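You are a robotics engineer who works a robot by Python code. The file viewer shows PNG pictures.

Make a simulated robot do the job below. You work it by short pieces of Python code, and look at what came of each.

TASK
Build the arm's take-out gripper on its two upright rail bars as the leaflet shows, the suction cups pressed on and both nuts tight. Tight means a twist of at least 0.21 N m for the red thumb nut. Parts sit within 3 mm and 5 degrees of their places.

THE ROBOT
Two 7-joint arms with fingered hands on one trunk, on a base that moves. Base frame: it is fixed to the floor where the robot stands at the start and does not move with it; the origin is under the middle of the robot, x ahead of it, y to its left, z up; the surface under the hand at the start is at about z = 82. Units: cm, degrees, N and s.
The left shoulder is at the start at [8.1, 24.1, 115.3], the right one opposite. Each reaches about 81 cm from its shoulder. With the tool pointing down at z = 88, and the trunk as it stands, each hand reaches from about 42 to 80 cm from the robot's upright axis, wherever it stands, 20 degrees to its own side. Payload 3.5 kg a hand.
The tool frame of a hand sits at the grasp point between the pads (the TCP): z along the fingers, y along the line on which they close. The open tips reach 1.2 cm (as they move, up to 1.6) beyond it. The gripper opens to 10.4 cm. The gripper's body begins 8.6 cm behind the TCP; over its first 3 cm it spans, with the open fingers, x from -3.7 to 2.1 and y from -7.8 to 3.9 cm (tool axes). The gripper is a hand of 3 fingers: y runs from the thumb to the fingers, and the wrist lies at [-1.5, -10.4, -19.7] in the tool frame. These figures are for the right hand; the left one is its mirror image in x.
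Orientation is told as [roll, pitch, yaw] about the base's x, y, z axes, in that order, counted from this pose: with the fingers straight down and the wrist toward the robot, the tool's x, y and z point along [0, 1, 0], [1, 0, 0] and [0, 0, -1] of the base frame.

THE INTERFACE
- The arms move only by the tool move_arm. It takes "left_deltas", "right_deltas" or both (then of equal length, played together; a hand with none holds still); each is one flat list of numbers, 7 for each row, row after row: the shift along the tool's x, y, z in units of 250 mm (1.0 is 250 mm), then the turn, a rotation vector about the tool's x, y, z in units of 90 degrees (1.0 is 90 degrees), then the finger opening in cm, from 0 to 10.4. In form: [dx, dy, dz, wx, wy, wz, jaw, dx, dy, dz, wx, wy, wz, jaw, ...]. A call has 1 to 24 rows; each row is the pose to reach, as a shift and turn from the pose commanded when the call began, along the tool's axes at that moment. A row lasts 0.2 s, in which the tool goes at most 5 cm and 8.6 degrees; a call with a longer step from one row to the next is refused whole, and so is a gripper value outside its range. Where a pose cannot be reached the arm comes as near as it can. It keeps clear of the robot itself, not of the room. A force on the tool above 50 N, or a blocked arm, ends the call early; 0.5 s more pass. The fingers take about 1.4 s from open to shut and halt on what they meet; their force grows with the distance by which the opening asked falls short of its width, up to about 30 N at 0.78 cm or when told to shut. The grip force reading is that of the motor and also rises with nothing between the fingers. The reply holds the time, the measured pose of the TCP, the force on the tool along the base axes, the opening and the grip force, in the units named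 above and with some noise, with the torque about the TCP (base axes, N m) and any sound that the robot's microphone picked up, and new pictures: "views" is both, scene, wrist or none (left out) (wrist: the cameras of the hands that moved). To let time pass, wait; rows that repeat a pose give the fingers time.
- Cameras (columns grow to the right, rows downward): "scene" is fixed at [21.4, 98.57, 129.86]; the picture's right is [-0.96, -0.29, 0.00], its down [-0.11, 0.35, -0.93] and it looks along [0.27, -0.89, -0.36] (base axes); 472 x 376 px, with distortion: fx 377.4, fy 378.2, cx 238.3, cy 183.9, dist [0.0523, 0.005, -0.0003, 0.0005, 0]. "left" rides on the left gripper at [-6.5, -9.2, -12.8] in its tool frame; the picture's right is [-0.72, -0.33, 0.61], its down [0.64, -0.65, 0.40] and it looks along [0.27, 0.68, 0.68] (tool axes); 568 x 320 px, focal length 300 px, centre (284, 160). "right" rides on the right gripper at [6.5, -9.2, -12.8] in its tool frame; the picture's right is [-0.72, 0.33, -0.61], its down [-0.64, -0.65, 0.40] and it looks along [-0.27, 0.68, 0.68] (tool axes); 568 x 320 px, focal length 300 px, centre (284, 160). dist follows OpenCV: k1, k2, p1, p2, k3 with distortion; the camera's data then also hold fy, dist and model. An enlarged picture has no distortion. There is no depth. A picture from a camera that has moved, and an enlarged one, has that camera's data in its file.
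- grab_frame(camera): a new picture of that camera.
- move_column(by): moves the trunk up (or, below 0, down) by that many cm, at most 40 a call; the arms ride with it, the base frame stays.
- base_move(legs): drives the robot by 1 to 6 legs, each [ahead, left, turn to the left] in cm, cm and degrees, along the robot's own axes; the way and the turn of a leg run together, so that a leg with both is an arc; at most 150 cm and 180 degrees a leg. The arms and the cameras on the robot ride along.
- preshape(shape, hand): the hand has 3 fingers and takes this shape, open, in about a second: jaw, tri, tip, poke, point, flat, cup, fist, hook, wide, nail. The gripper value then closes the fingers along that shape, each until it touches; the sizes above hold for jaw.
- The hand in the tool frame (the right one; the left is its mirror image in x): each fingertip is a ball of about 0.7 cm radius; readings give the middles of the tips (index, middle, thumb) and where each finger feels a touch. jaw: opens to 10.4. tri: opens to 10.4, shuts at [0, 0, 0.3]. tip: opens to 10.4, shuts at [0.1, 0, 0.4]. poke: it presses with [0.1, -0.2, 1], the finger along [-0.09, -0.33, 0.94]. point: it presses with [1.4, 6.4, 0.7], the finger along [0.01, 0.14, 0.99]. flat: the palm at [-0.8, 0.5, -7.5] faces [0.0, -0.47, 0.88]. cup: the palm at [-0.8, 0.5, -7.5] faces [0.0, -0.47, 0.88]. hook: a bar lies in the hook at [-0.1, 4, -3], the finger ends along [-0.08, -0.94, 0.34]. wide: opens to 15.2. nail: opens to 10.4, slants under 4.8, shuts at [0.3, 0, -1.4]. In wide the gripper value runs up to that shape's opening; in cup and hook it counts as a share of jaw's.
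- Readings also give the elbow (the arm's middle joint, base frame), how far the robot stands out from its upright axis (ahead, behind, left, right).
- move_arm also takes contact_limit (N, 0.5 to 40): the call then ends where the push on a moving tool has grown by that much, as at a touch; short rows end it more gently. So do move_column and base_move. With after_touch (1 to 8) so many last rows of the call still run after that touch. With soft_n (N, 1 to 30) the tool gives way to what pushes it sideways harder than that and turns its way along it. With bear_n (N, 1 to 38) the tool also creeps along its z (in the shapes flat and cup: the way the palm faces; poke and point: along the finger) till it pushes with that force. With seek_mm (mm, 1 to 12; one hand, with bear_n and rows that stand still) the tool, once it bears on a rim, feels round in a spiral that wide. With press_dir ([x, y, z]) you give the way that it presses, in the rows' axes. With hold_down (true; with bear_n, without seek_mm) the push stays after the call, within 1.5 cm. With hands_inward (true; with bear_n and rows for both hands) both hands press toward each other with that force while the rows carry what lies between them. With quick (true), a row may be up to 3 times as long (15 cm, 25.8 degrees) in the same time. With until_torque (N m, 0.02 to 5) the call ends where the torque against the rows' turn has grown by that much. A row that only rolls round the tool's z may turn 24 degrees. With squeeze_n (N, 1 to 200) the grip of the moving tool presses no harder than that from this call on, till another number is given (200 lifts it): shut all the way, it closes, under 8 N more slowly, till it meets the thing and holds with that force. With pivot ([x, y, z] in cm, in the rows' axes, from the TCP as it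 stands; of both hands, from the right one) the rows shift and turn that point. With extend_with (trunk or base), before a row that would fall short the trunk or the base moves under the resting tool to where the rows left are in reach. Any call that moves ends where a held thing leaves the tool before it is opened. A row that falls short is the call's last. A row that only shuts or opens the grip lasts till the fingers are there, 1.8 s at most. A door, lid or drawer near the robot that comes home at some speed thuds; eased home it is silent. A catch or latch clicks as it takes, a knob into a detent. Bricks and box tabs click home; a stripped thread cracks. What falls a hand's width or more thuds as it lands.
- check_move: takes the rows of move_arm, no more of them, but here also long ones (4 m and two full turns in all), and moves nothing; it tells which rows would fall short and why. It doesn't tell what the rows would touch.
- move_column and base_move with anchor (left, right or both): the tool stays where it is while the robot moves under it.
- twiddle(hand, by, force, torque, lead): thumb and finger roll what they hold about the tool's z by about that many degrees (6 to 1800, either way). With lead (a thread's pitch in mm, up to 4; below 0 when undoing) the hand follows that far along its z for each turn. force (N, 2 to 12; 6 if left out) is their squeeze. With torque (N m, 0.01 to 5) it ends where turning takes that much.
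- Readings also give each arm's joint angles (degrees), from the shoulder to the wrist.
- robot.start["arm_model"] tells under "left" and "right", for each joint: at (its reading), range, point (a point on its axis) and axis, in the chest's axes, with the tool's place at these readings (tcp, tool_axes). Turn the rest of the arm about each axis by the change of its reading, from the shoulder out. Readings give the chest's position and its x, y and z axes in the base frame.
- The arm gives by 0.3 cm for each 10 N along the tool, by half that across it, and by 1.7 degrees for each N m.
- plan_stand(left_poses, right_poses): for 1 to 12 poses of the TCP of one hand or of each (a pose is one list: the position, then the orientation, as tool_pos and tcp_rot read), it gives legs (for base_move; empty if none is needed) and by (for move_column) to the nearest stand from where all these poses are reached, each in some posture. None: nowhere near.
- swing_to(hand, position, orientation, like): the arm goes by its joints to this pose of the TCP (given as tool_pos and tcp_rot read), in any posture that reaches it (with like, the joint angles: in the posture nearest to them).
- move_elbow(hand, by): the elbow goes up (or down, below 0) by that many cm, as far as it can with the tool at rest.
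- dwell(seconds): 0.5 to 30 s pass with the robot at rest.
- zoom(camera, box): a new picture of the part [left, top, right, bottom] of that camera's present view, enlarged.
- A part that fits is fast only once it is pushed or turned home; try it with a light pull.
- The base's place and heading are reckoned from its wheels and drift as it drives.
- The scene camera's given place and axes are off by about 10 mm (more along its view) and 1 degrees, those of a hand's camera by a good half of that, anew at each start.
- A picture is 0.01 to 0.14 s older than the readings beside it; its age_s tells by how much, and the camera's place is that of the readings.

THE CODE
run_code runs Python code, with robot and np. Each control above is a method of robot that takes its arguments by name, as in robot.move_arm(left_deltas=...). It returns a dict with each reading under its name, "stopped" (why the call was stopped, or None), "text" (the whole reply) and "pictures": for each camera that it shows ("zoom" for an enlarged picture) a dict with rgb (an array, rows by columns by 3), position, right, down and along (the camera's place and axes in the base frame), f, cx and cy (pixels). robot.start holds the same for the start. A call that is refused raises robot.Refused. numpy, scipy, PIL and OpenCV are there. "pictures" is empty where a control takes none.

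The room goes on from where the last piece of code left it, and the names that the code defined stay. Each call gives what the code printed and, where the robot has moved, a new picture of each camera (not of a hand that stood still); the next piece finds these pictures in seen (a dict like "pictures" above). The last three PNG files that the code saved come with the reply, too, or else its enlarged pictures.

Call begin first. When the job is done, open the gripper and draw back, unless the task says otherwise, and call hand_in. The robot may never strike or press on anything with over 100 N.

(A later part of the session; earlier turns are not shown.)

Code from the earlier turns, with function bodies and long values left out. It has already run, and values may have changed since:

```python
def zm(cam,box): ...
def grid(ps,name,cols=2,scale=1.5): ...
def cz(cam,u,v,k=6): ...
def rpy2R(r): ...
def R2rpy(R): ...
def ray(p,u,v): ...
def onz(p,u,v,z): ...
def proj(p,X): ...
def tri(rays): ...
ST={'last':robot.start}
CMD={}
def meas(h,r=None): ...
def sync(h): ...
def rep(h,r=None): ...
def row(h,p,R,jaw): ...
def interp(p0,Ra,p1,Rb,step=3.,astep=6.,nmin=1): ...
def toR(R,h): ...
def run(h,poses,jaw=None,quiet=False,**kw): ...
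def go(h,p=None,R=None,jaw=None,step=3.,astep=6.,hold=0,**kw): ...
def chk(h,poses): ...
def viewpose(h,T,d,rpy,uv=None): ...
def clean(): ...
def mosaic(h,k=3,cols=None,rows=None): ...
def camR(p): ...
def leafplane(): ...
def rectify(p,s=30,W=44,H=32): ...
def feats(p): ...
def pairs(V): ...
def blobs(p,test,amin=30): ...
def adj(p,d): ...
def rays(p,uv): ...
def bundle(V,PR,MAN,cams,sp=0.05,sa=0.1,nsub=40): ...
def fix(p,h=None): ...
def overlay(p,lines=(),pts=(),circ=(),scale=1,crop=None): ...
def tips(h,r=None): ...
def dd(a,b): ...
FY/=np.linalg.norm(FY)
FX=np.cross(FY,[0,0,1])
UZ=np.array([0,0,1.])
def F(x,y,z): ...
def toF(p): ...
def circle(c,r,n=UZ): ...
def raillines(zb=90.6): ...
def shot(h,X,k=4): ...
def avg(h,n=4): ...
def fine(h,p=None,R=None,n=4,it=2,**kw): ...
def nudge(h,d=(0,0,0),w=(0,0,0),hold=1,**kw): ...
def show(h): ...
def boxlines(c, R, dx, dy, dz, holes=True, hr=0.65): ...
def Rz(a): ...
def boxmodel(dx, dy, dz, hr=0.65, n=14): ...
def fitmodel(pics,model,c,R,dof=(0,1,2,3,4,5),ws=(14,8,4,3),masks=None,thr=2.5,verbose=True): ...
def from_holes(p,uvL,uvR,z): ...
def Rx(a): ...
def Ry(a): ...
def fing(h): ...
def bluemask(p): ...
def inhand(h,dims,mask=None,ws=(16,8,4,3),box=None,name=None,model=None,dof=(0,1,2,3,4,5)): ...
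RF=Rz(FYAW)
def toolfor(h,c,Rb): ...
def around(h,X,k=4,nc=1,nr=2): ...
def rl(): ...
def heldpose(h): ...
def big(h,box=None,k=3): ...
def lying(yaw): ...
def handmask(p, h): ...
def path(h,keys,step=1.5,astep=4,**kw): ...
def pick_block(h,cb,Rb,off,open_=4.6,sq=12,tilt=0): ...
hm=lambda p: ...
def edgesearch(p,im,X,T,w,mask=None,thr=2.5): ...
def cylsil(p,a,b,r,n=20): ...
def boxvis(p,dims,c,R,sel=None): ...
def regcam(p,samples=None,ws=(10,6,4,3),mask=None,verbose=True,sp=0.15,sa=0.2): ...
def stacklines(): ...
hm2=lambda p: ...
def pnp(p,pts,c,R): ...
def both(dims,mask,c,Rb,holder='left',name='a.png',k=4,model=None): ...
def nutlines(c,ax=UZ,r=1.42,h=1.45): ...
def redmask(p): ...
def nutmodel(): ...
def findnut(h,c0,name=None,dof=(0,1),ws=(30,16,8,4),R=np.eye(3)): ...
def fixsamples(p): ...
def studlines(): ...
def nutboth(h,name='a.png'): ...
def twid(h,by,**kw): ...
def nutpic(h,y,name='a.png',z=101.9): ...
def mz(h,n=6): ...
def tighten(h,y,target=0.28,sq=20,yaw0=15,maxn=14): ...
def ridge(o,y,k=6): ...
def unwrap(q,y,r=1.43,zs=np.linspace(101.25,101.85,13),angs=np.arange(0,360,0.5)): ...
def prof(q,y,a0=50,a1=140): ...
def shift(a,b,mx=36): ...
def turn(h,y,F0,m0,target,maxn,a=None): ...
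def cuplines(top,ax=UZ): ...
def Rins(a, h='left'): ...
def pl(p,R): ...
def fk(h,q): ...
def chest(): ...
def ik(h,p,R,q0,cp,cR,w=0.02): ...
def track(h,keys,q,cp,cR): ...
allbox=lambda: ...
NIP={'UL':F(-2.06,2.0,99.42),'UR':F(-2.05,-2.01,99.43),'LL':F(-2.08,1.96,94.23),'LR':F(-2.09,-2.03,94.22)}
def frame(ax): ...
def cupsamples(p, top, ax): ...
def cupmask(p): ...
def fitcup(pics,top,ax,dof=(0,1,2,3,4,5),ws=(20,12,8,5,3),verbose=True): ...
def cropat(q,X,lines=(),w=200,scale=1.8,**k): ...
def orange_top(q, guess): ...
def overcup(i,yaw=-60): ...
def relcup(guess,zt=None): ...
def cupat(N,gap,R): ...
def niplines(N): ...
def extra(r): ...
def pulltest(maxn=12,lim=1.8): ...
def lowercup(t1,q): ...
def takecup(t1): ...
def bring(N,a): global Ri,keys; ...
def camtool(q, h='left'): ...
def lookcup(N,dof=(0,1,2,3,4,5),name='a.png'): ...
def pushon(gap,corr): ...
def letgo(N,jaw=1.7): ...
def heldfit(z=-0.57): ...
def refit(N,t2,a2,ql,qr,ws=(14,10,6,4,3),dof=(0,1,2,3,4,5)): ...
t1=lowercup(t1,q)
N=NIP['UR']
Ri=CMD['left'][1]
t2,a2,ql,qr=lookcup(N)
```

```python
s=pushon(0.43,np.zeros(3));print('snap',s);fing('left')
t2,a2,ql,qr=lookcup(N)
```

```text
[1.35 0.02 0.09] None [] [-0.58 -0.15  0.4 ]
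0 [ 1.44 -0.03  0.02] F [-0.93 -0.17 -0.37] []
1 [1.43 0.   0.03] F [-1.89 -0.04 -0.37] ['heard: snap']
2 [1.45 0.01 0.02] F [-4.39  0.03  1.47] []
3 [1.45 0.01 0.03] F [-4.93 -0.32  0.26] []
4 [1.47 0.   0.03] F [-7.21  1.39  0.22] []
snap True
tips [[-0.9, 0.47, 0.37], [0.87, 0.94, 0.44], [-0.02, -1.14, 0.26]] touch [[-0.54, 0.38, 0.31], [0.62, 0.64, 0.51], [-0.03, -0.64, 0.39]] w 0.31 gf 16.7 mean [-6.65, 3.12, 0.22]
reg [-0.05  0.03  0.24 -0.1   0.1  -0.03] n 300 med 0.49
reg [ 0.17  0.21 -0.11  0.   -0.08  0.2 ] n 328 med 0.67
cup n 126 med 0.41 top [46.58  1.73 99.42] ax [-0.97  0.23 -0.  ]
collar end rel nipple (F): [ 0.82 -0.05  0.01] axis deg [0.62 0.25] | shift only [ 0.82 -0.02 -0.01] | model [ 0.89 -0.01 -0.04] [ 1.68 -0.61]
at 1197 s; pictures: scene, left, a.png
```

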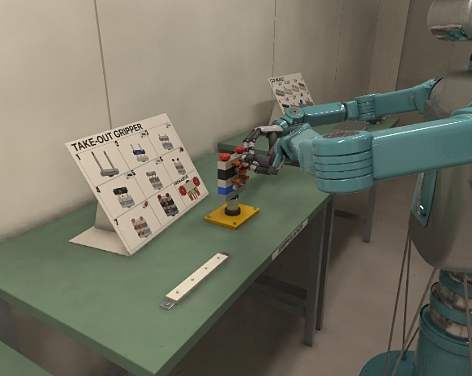

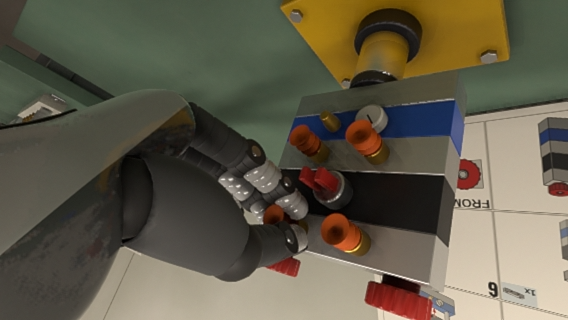

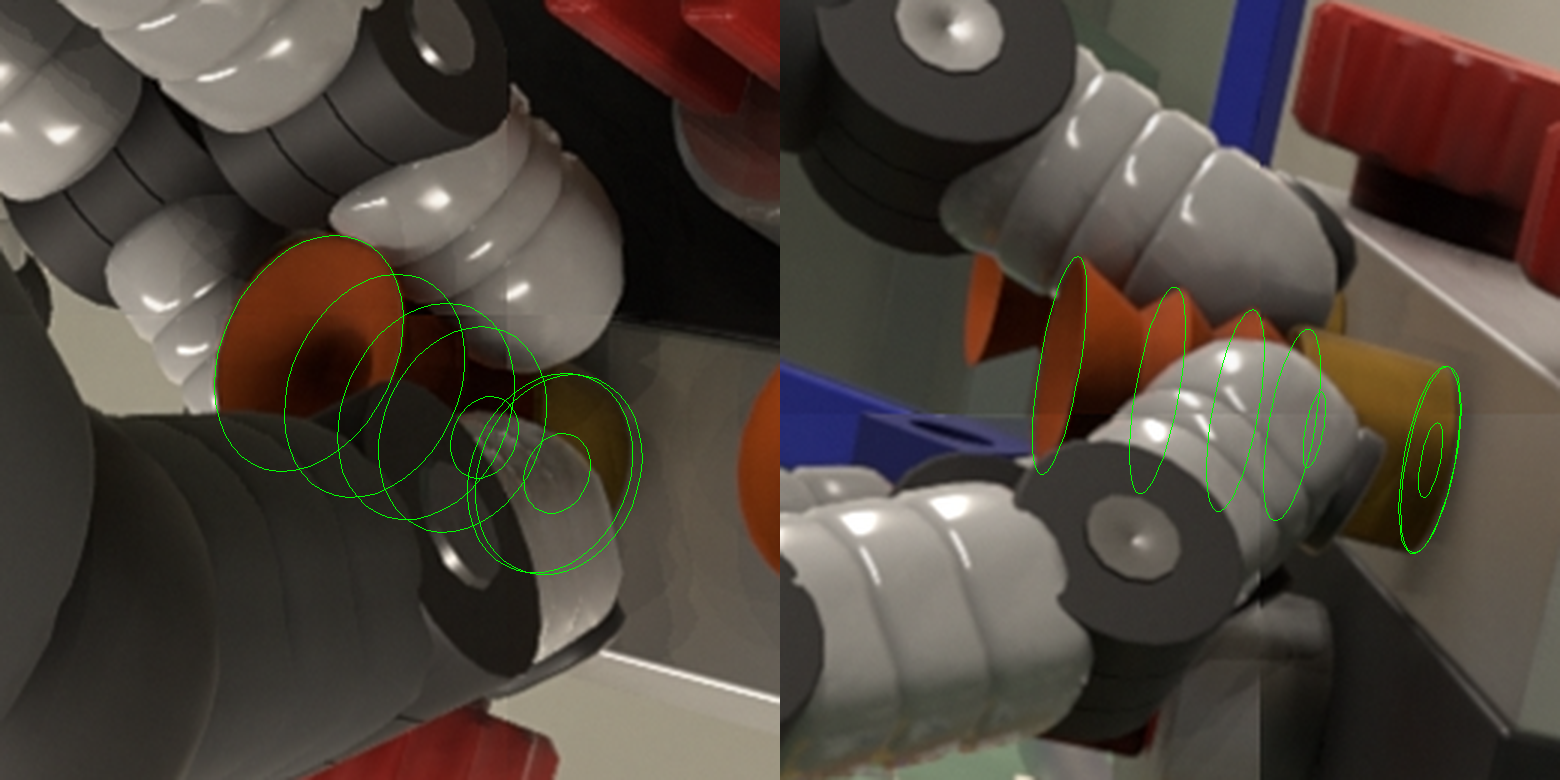

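```python
f=pulltest(lim=1.6)
if f is not None and f[0]>1.6: ql,qr=letgo(N,1.9)
```

```text
0 [-0.01 -0.    0.  ] F [-4.79  0.61  0.18] []
1 [-0.02 -0.    0.  ] F [-3.9   0.47 -0.32] []
2 [-0.02 -0.    0.01] F [-3.85  0.44 -0.16] []
3 [-0.03 -0.01 -0.01] F [-1.5   0.1   1.37] []
4 [-0.04 -0.    0.  ] F [-0.14 -0.24  0.95] []
5 [-0.04 -0.    0.01] F [-0.05  0.35  0.8 ] []
6 [-0.06  0.    0.02] F [1.72 1.07 2.41] []
left pos [47.15, 2.1, 99.55] rot [86.6, 44.9, -106.6] F [0.2, 0.6, 0.2] M [0.01, -0.01, 0.0] w 1.73 gf 0.0 stop None
tips [[-0.94, 1.72, 0.38], [0.96, 1.65, 0.36], [0.03, -1.8, 0.32]] touch None w 1.73 gf 0.0 mean [0.63, 0.12, 0.83]
[]
left pos [44.89, 2.55, 99.48] rot [86.6, 45.0, -106.7] F [0.4, -0.1, 1.0] M [0.03, 0.01, 0.0] w 1.73 gf 0.0 stop None
[]
left pos [41.52, 3.15, 99.24] rot [86.6, 45.0, -106.7] F [-0.1, 0.5, -1.0] M [-0.02, 0.02, -0.03] w 1.73 gf 0.0 stop None
[]
reg [ 0.22  0.15 -0.03 -0.04 -0.11  0.27] n 321 med 0.54
reg [-0.03  0.11  0.22  0.01  0.2  -0.16] n 364 med 0.5
at 1207 s; pictures: scene, left, a.png
```

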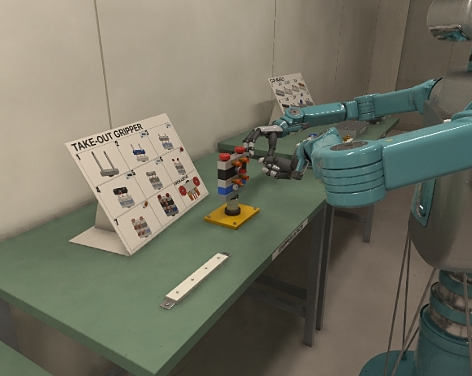

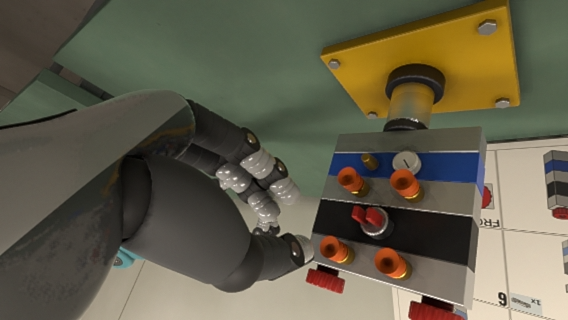

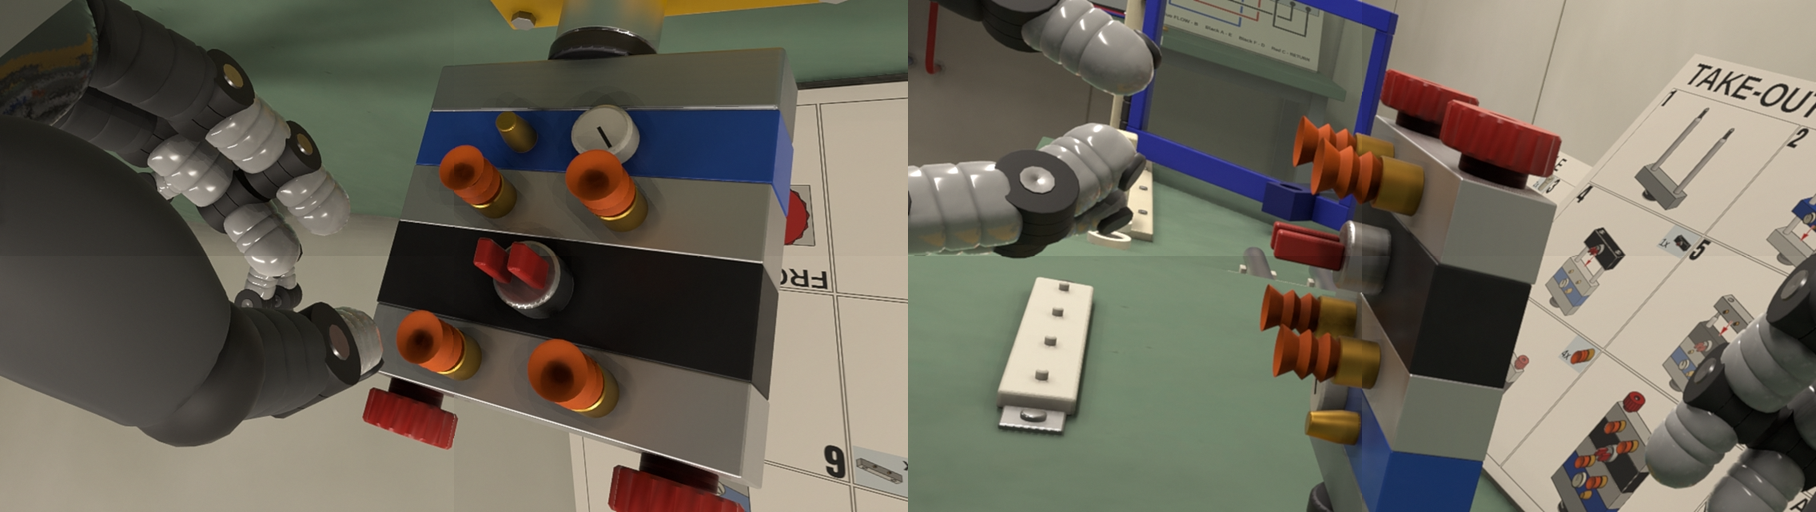

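```python
Ls=[]
for nm,Nn in NIP.items():
    t0=Nn+0.83*FX-2.6*FX
    t3,a3=fitcup([ql,qr],t0,-FX,ws=(8,5,3),verbose=False)
    print(nm,'collar end rel bar face',RF.T@(t3-2.6*a3-Nn)-[0.85,0,0],'tilt',np.degrees(RF.T@(-a3))[1:])
    Ls+=cuplines(t3,a3)
r=path('left',[(F(-16,6,101),Ri)],step=2,astep=5)
q1=big('left',(284,0,2,4),4)
im=np.asarray(q1['rgb'])[::-1,::-1]
grid([im],'a.png',1,1)
q2=around('right',F(-2,0,97),6,2,3)
grid([q2],'b.png',1,1)
```

```text
UL collar end rel bar face [ 0.   -0.01 -0.01] tilt [0.74 0.35]
UR collar end rel bar face [-0.01  0.01 -0.02] tilt [0.75 0.09]
LL collar end rel bar face [-0.02  0.01  0.02] tilt [0.61 0.42]
LR collar end rel bar face [-0.03  0.01  0.02] tilt [0.32 0.01]
left pos [36.85, 12.5, 100.93] rot [86.6, 45.0, -106.7] F [-0.7, 0.0, 0.4] M [0.01, 0.03, -0.01] w 1.73 gf 0.1 stop None
at 1208 s; pictures: scene, left, a.png, b.png
```

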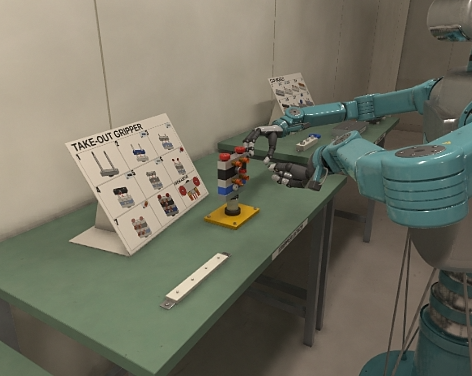

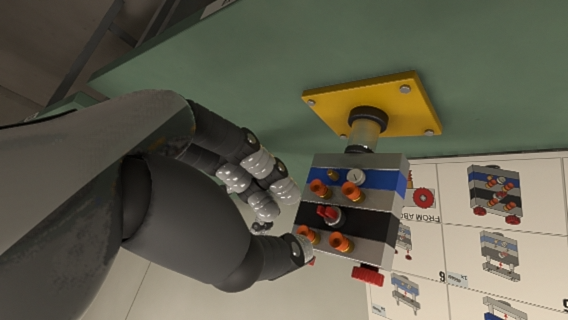

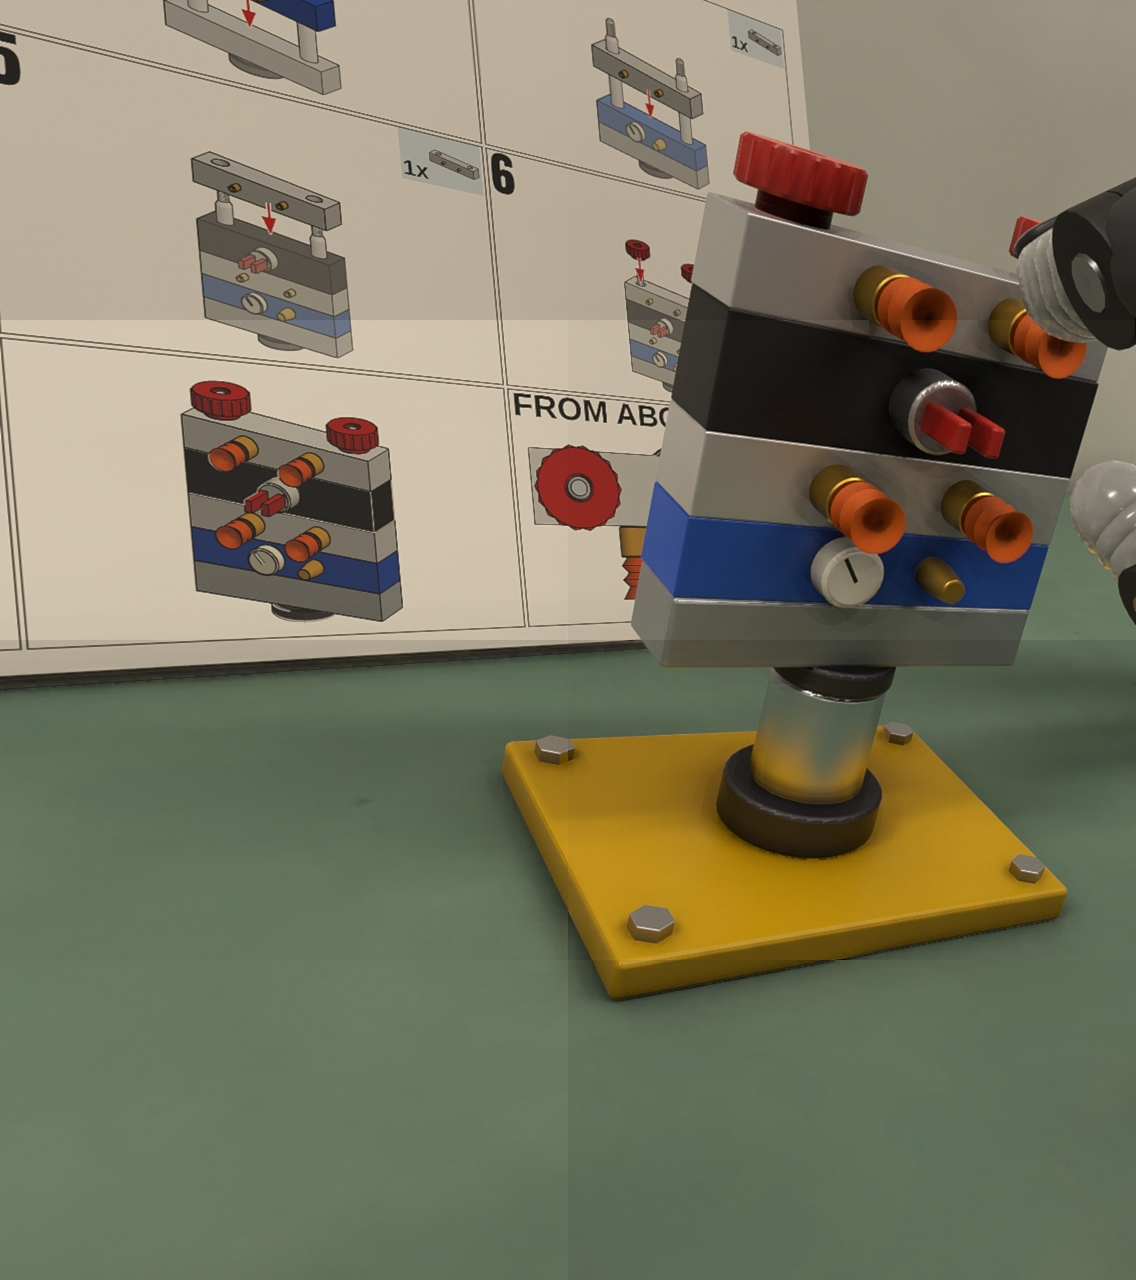

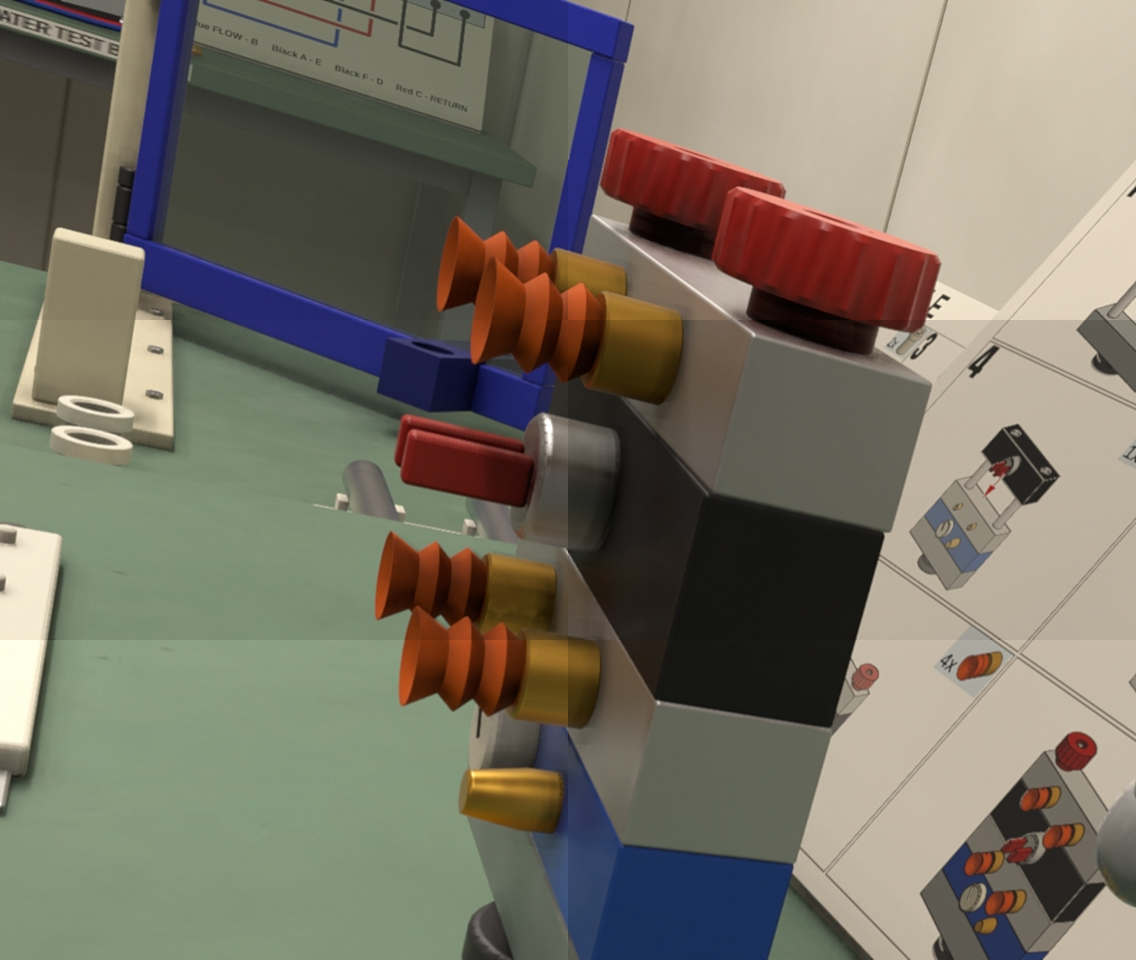

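```python
sync('right')
pl=F(-20,16,105);pr=np.array([38,-24,104.])
print(chk('left',[(pl,CMD['left'][1])]));print(chk('right',[(pr,CMD['right'][1])]))
r=go('left',pl,step=2);print(extra(r))
r=go('right',pr,step=2);print(extra(r))
r=go('left',jaw=10.4,hold=3,squeeze_n=200);r=go('right',jaw=10.4,hold=3)
r=robot.dwell(seconds=3);ST['last']=r;print(extra(r))
rep('left');rep('right')
qs=shot('scene',F(-1,0,95),4)
qr=around('right',F(-1,0,96),5,1,2)
grid([qs,qr],'a.png',2,1.3)
```

```text
every row is in reach
left fingertips at the last pose, as now bent (base frame): [[35.5, 22.5, 103.0], [35.2, 21.3, 104.3], [35.9, 24.3, 106.1]]
every row is in reach
right fingertips at the last pose, as now bent (base frame): [[39.7, -21.9, 105.6], [41.0, -22.9, 104.8], [36.0, -25.5, 102.2]]
left pos [35.33, 23.17, 104.76] rot [86.6, 45.0, -106.7] F [0.1, 0.9, -0.1] M [0.0, -0.01, -0.03] w 1.73 gf 0.1 stop None
[]
right pos [38.21, -24.03, 103.81] rot [30.0, -29.9, 34.7] F [-0.1, -1.0, 0.4] M [-0.02, -0.02, 0.0] w 4.6 gf 0.1 stop None
[]
left pos [35.35, 23.21, 104.76] rot [86.5, 44.9, -106.7] F [-0.2, 0.0, -0.9] M [0.0, -0.01, 0.03] w 10.3 gf 0.1 stop None
right pos [38.21, -24.03, 103.81] rot [30.0, -29.9, 34.9] F [0.2, -0.3, 0.0] M [0.01, -0.01, 0.02] w 9.58 gf 0.0 stop None
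[]
left pos [35.35, 23.2, 104.76] rot [86.5, 44.9, -106.7] F [0.1, -0.2, 0.3] M [0.0, -0.02, 0.03] w 10.3 gf 0.0 stop None
right pos [38.21, -24.03, 103.81] rot [30.0, -29.9, 34.9] F [0.6, 1.1, 0.2] M [0.0, 0.01, 0.01] w 9.58 gf 0.0 stop None
at 1225 s; pictures: scene, right, left, a.png
```

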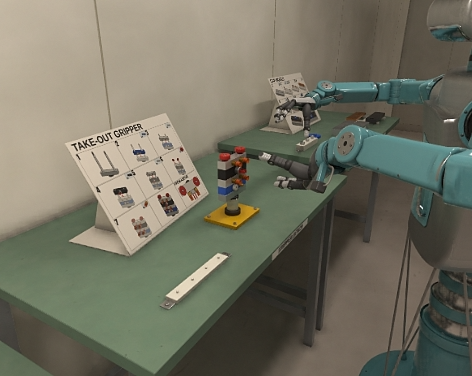

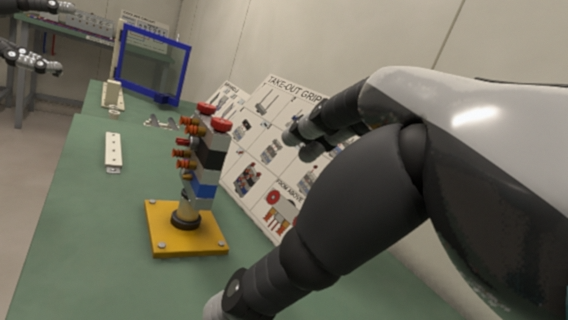

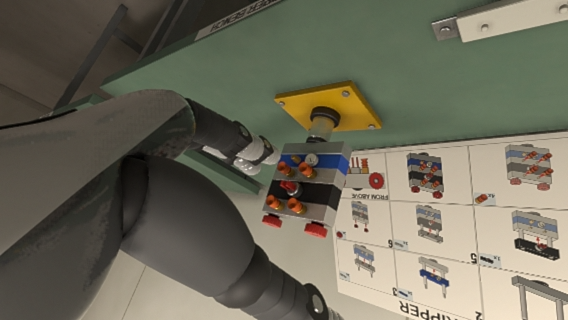

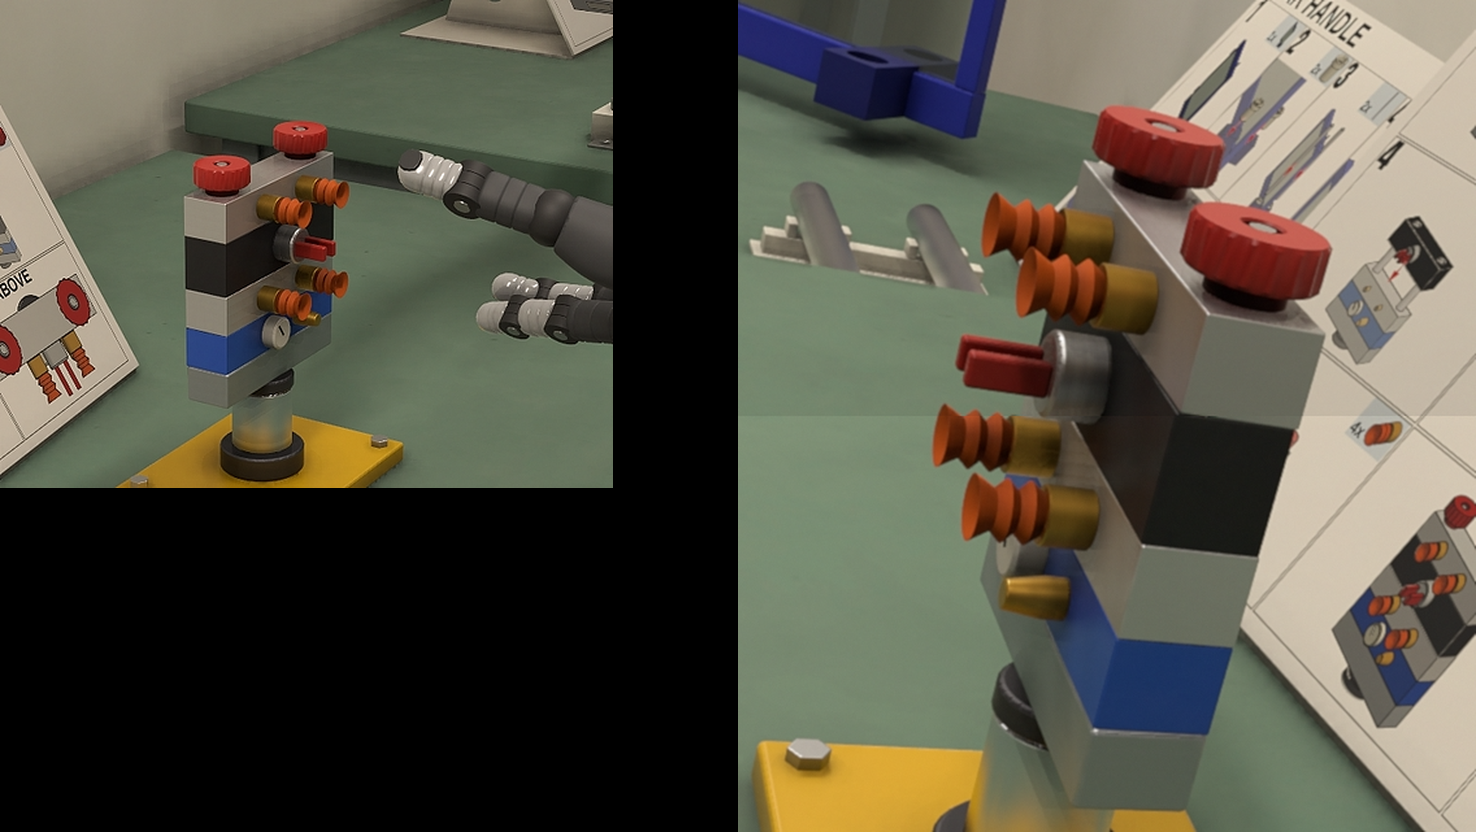

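Request:
hand_in()

```text
Handed in.
```

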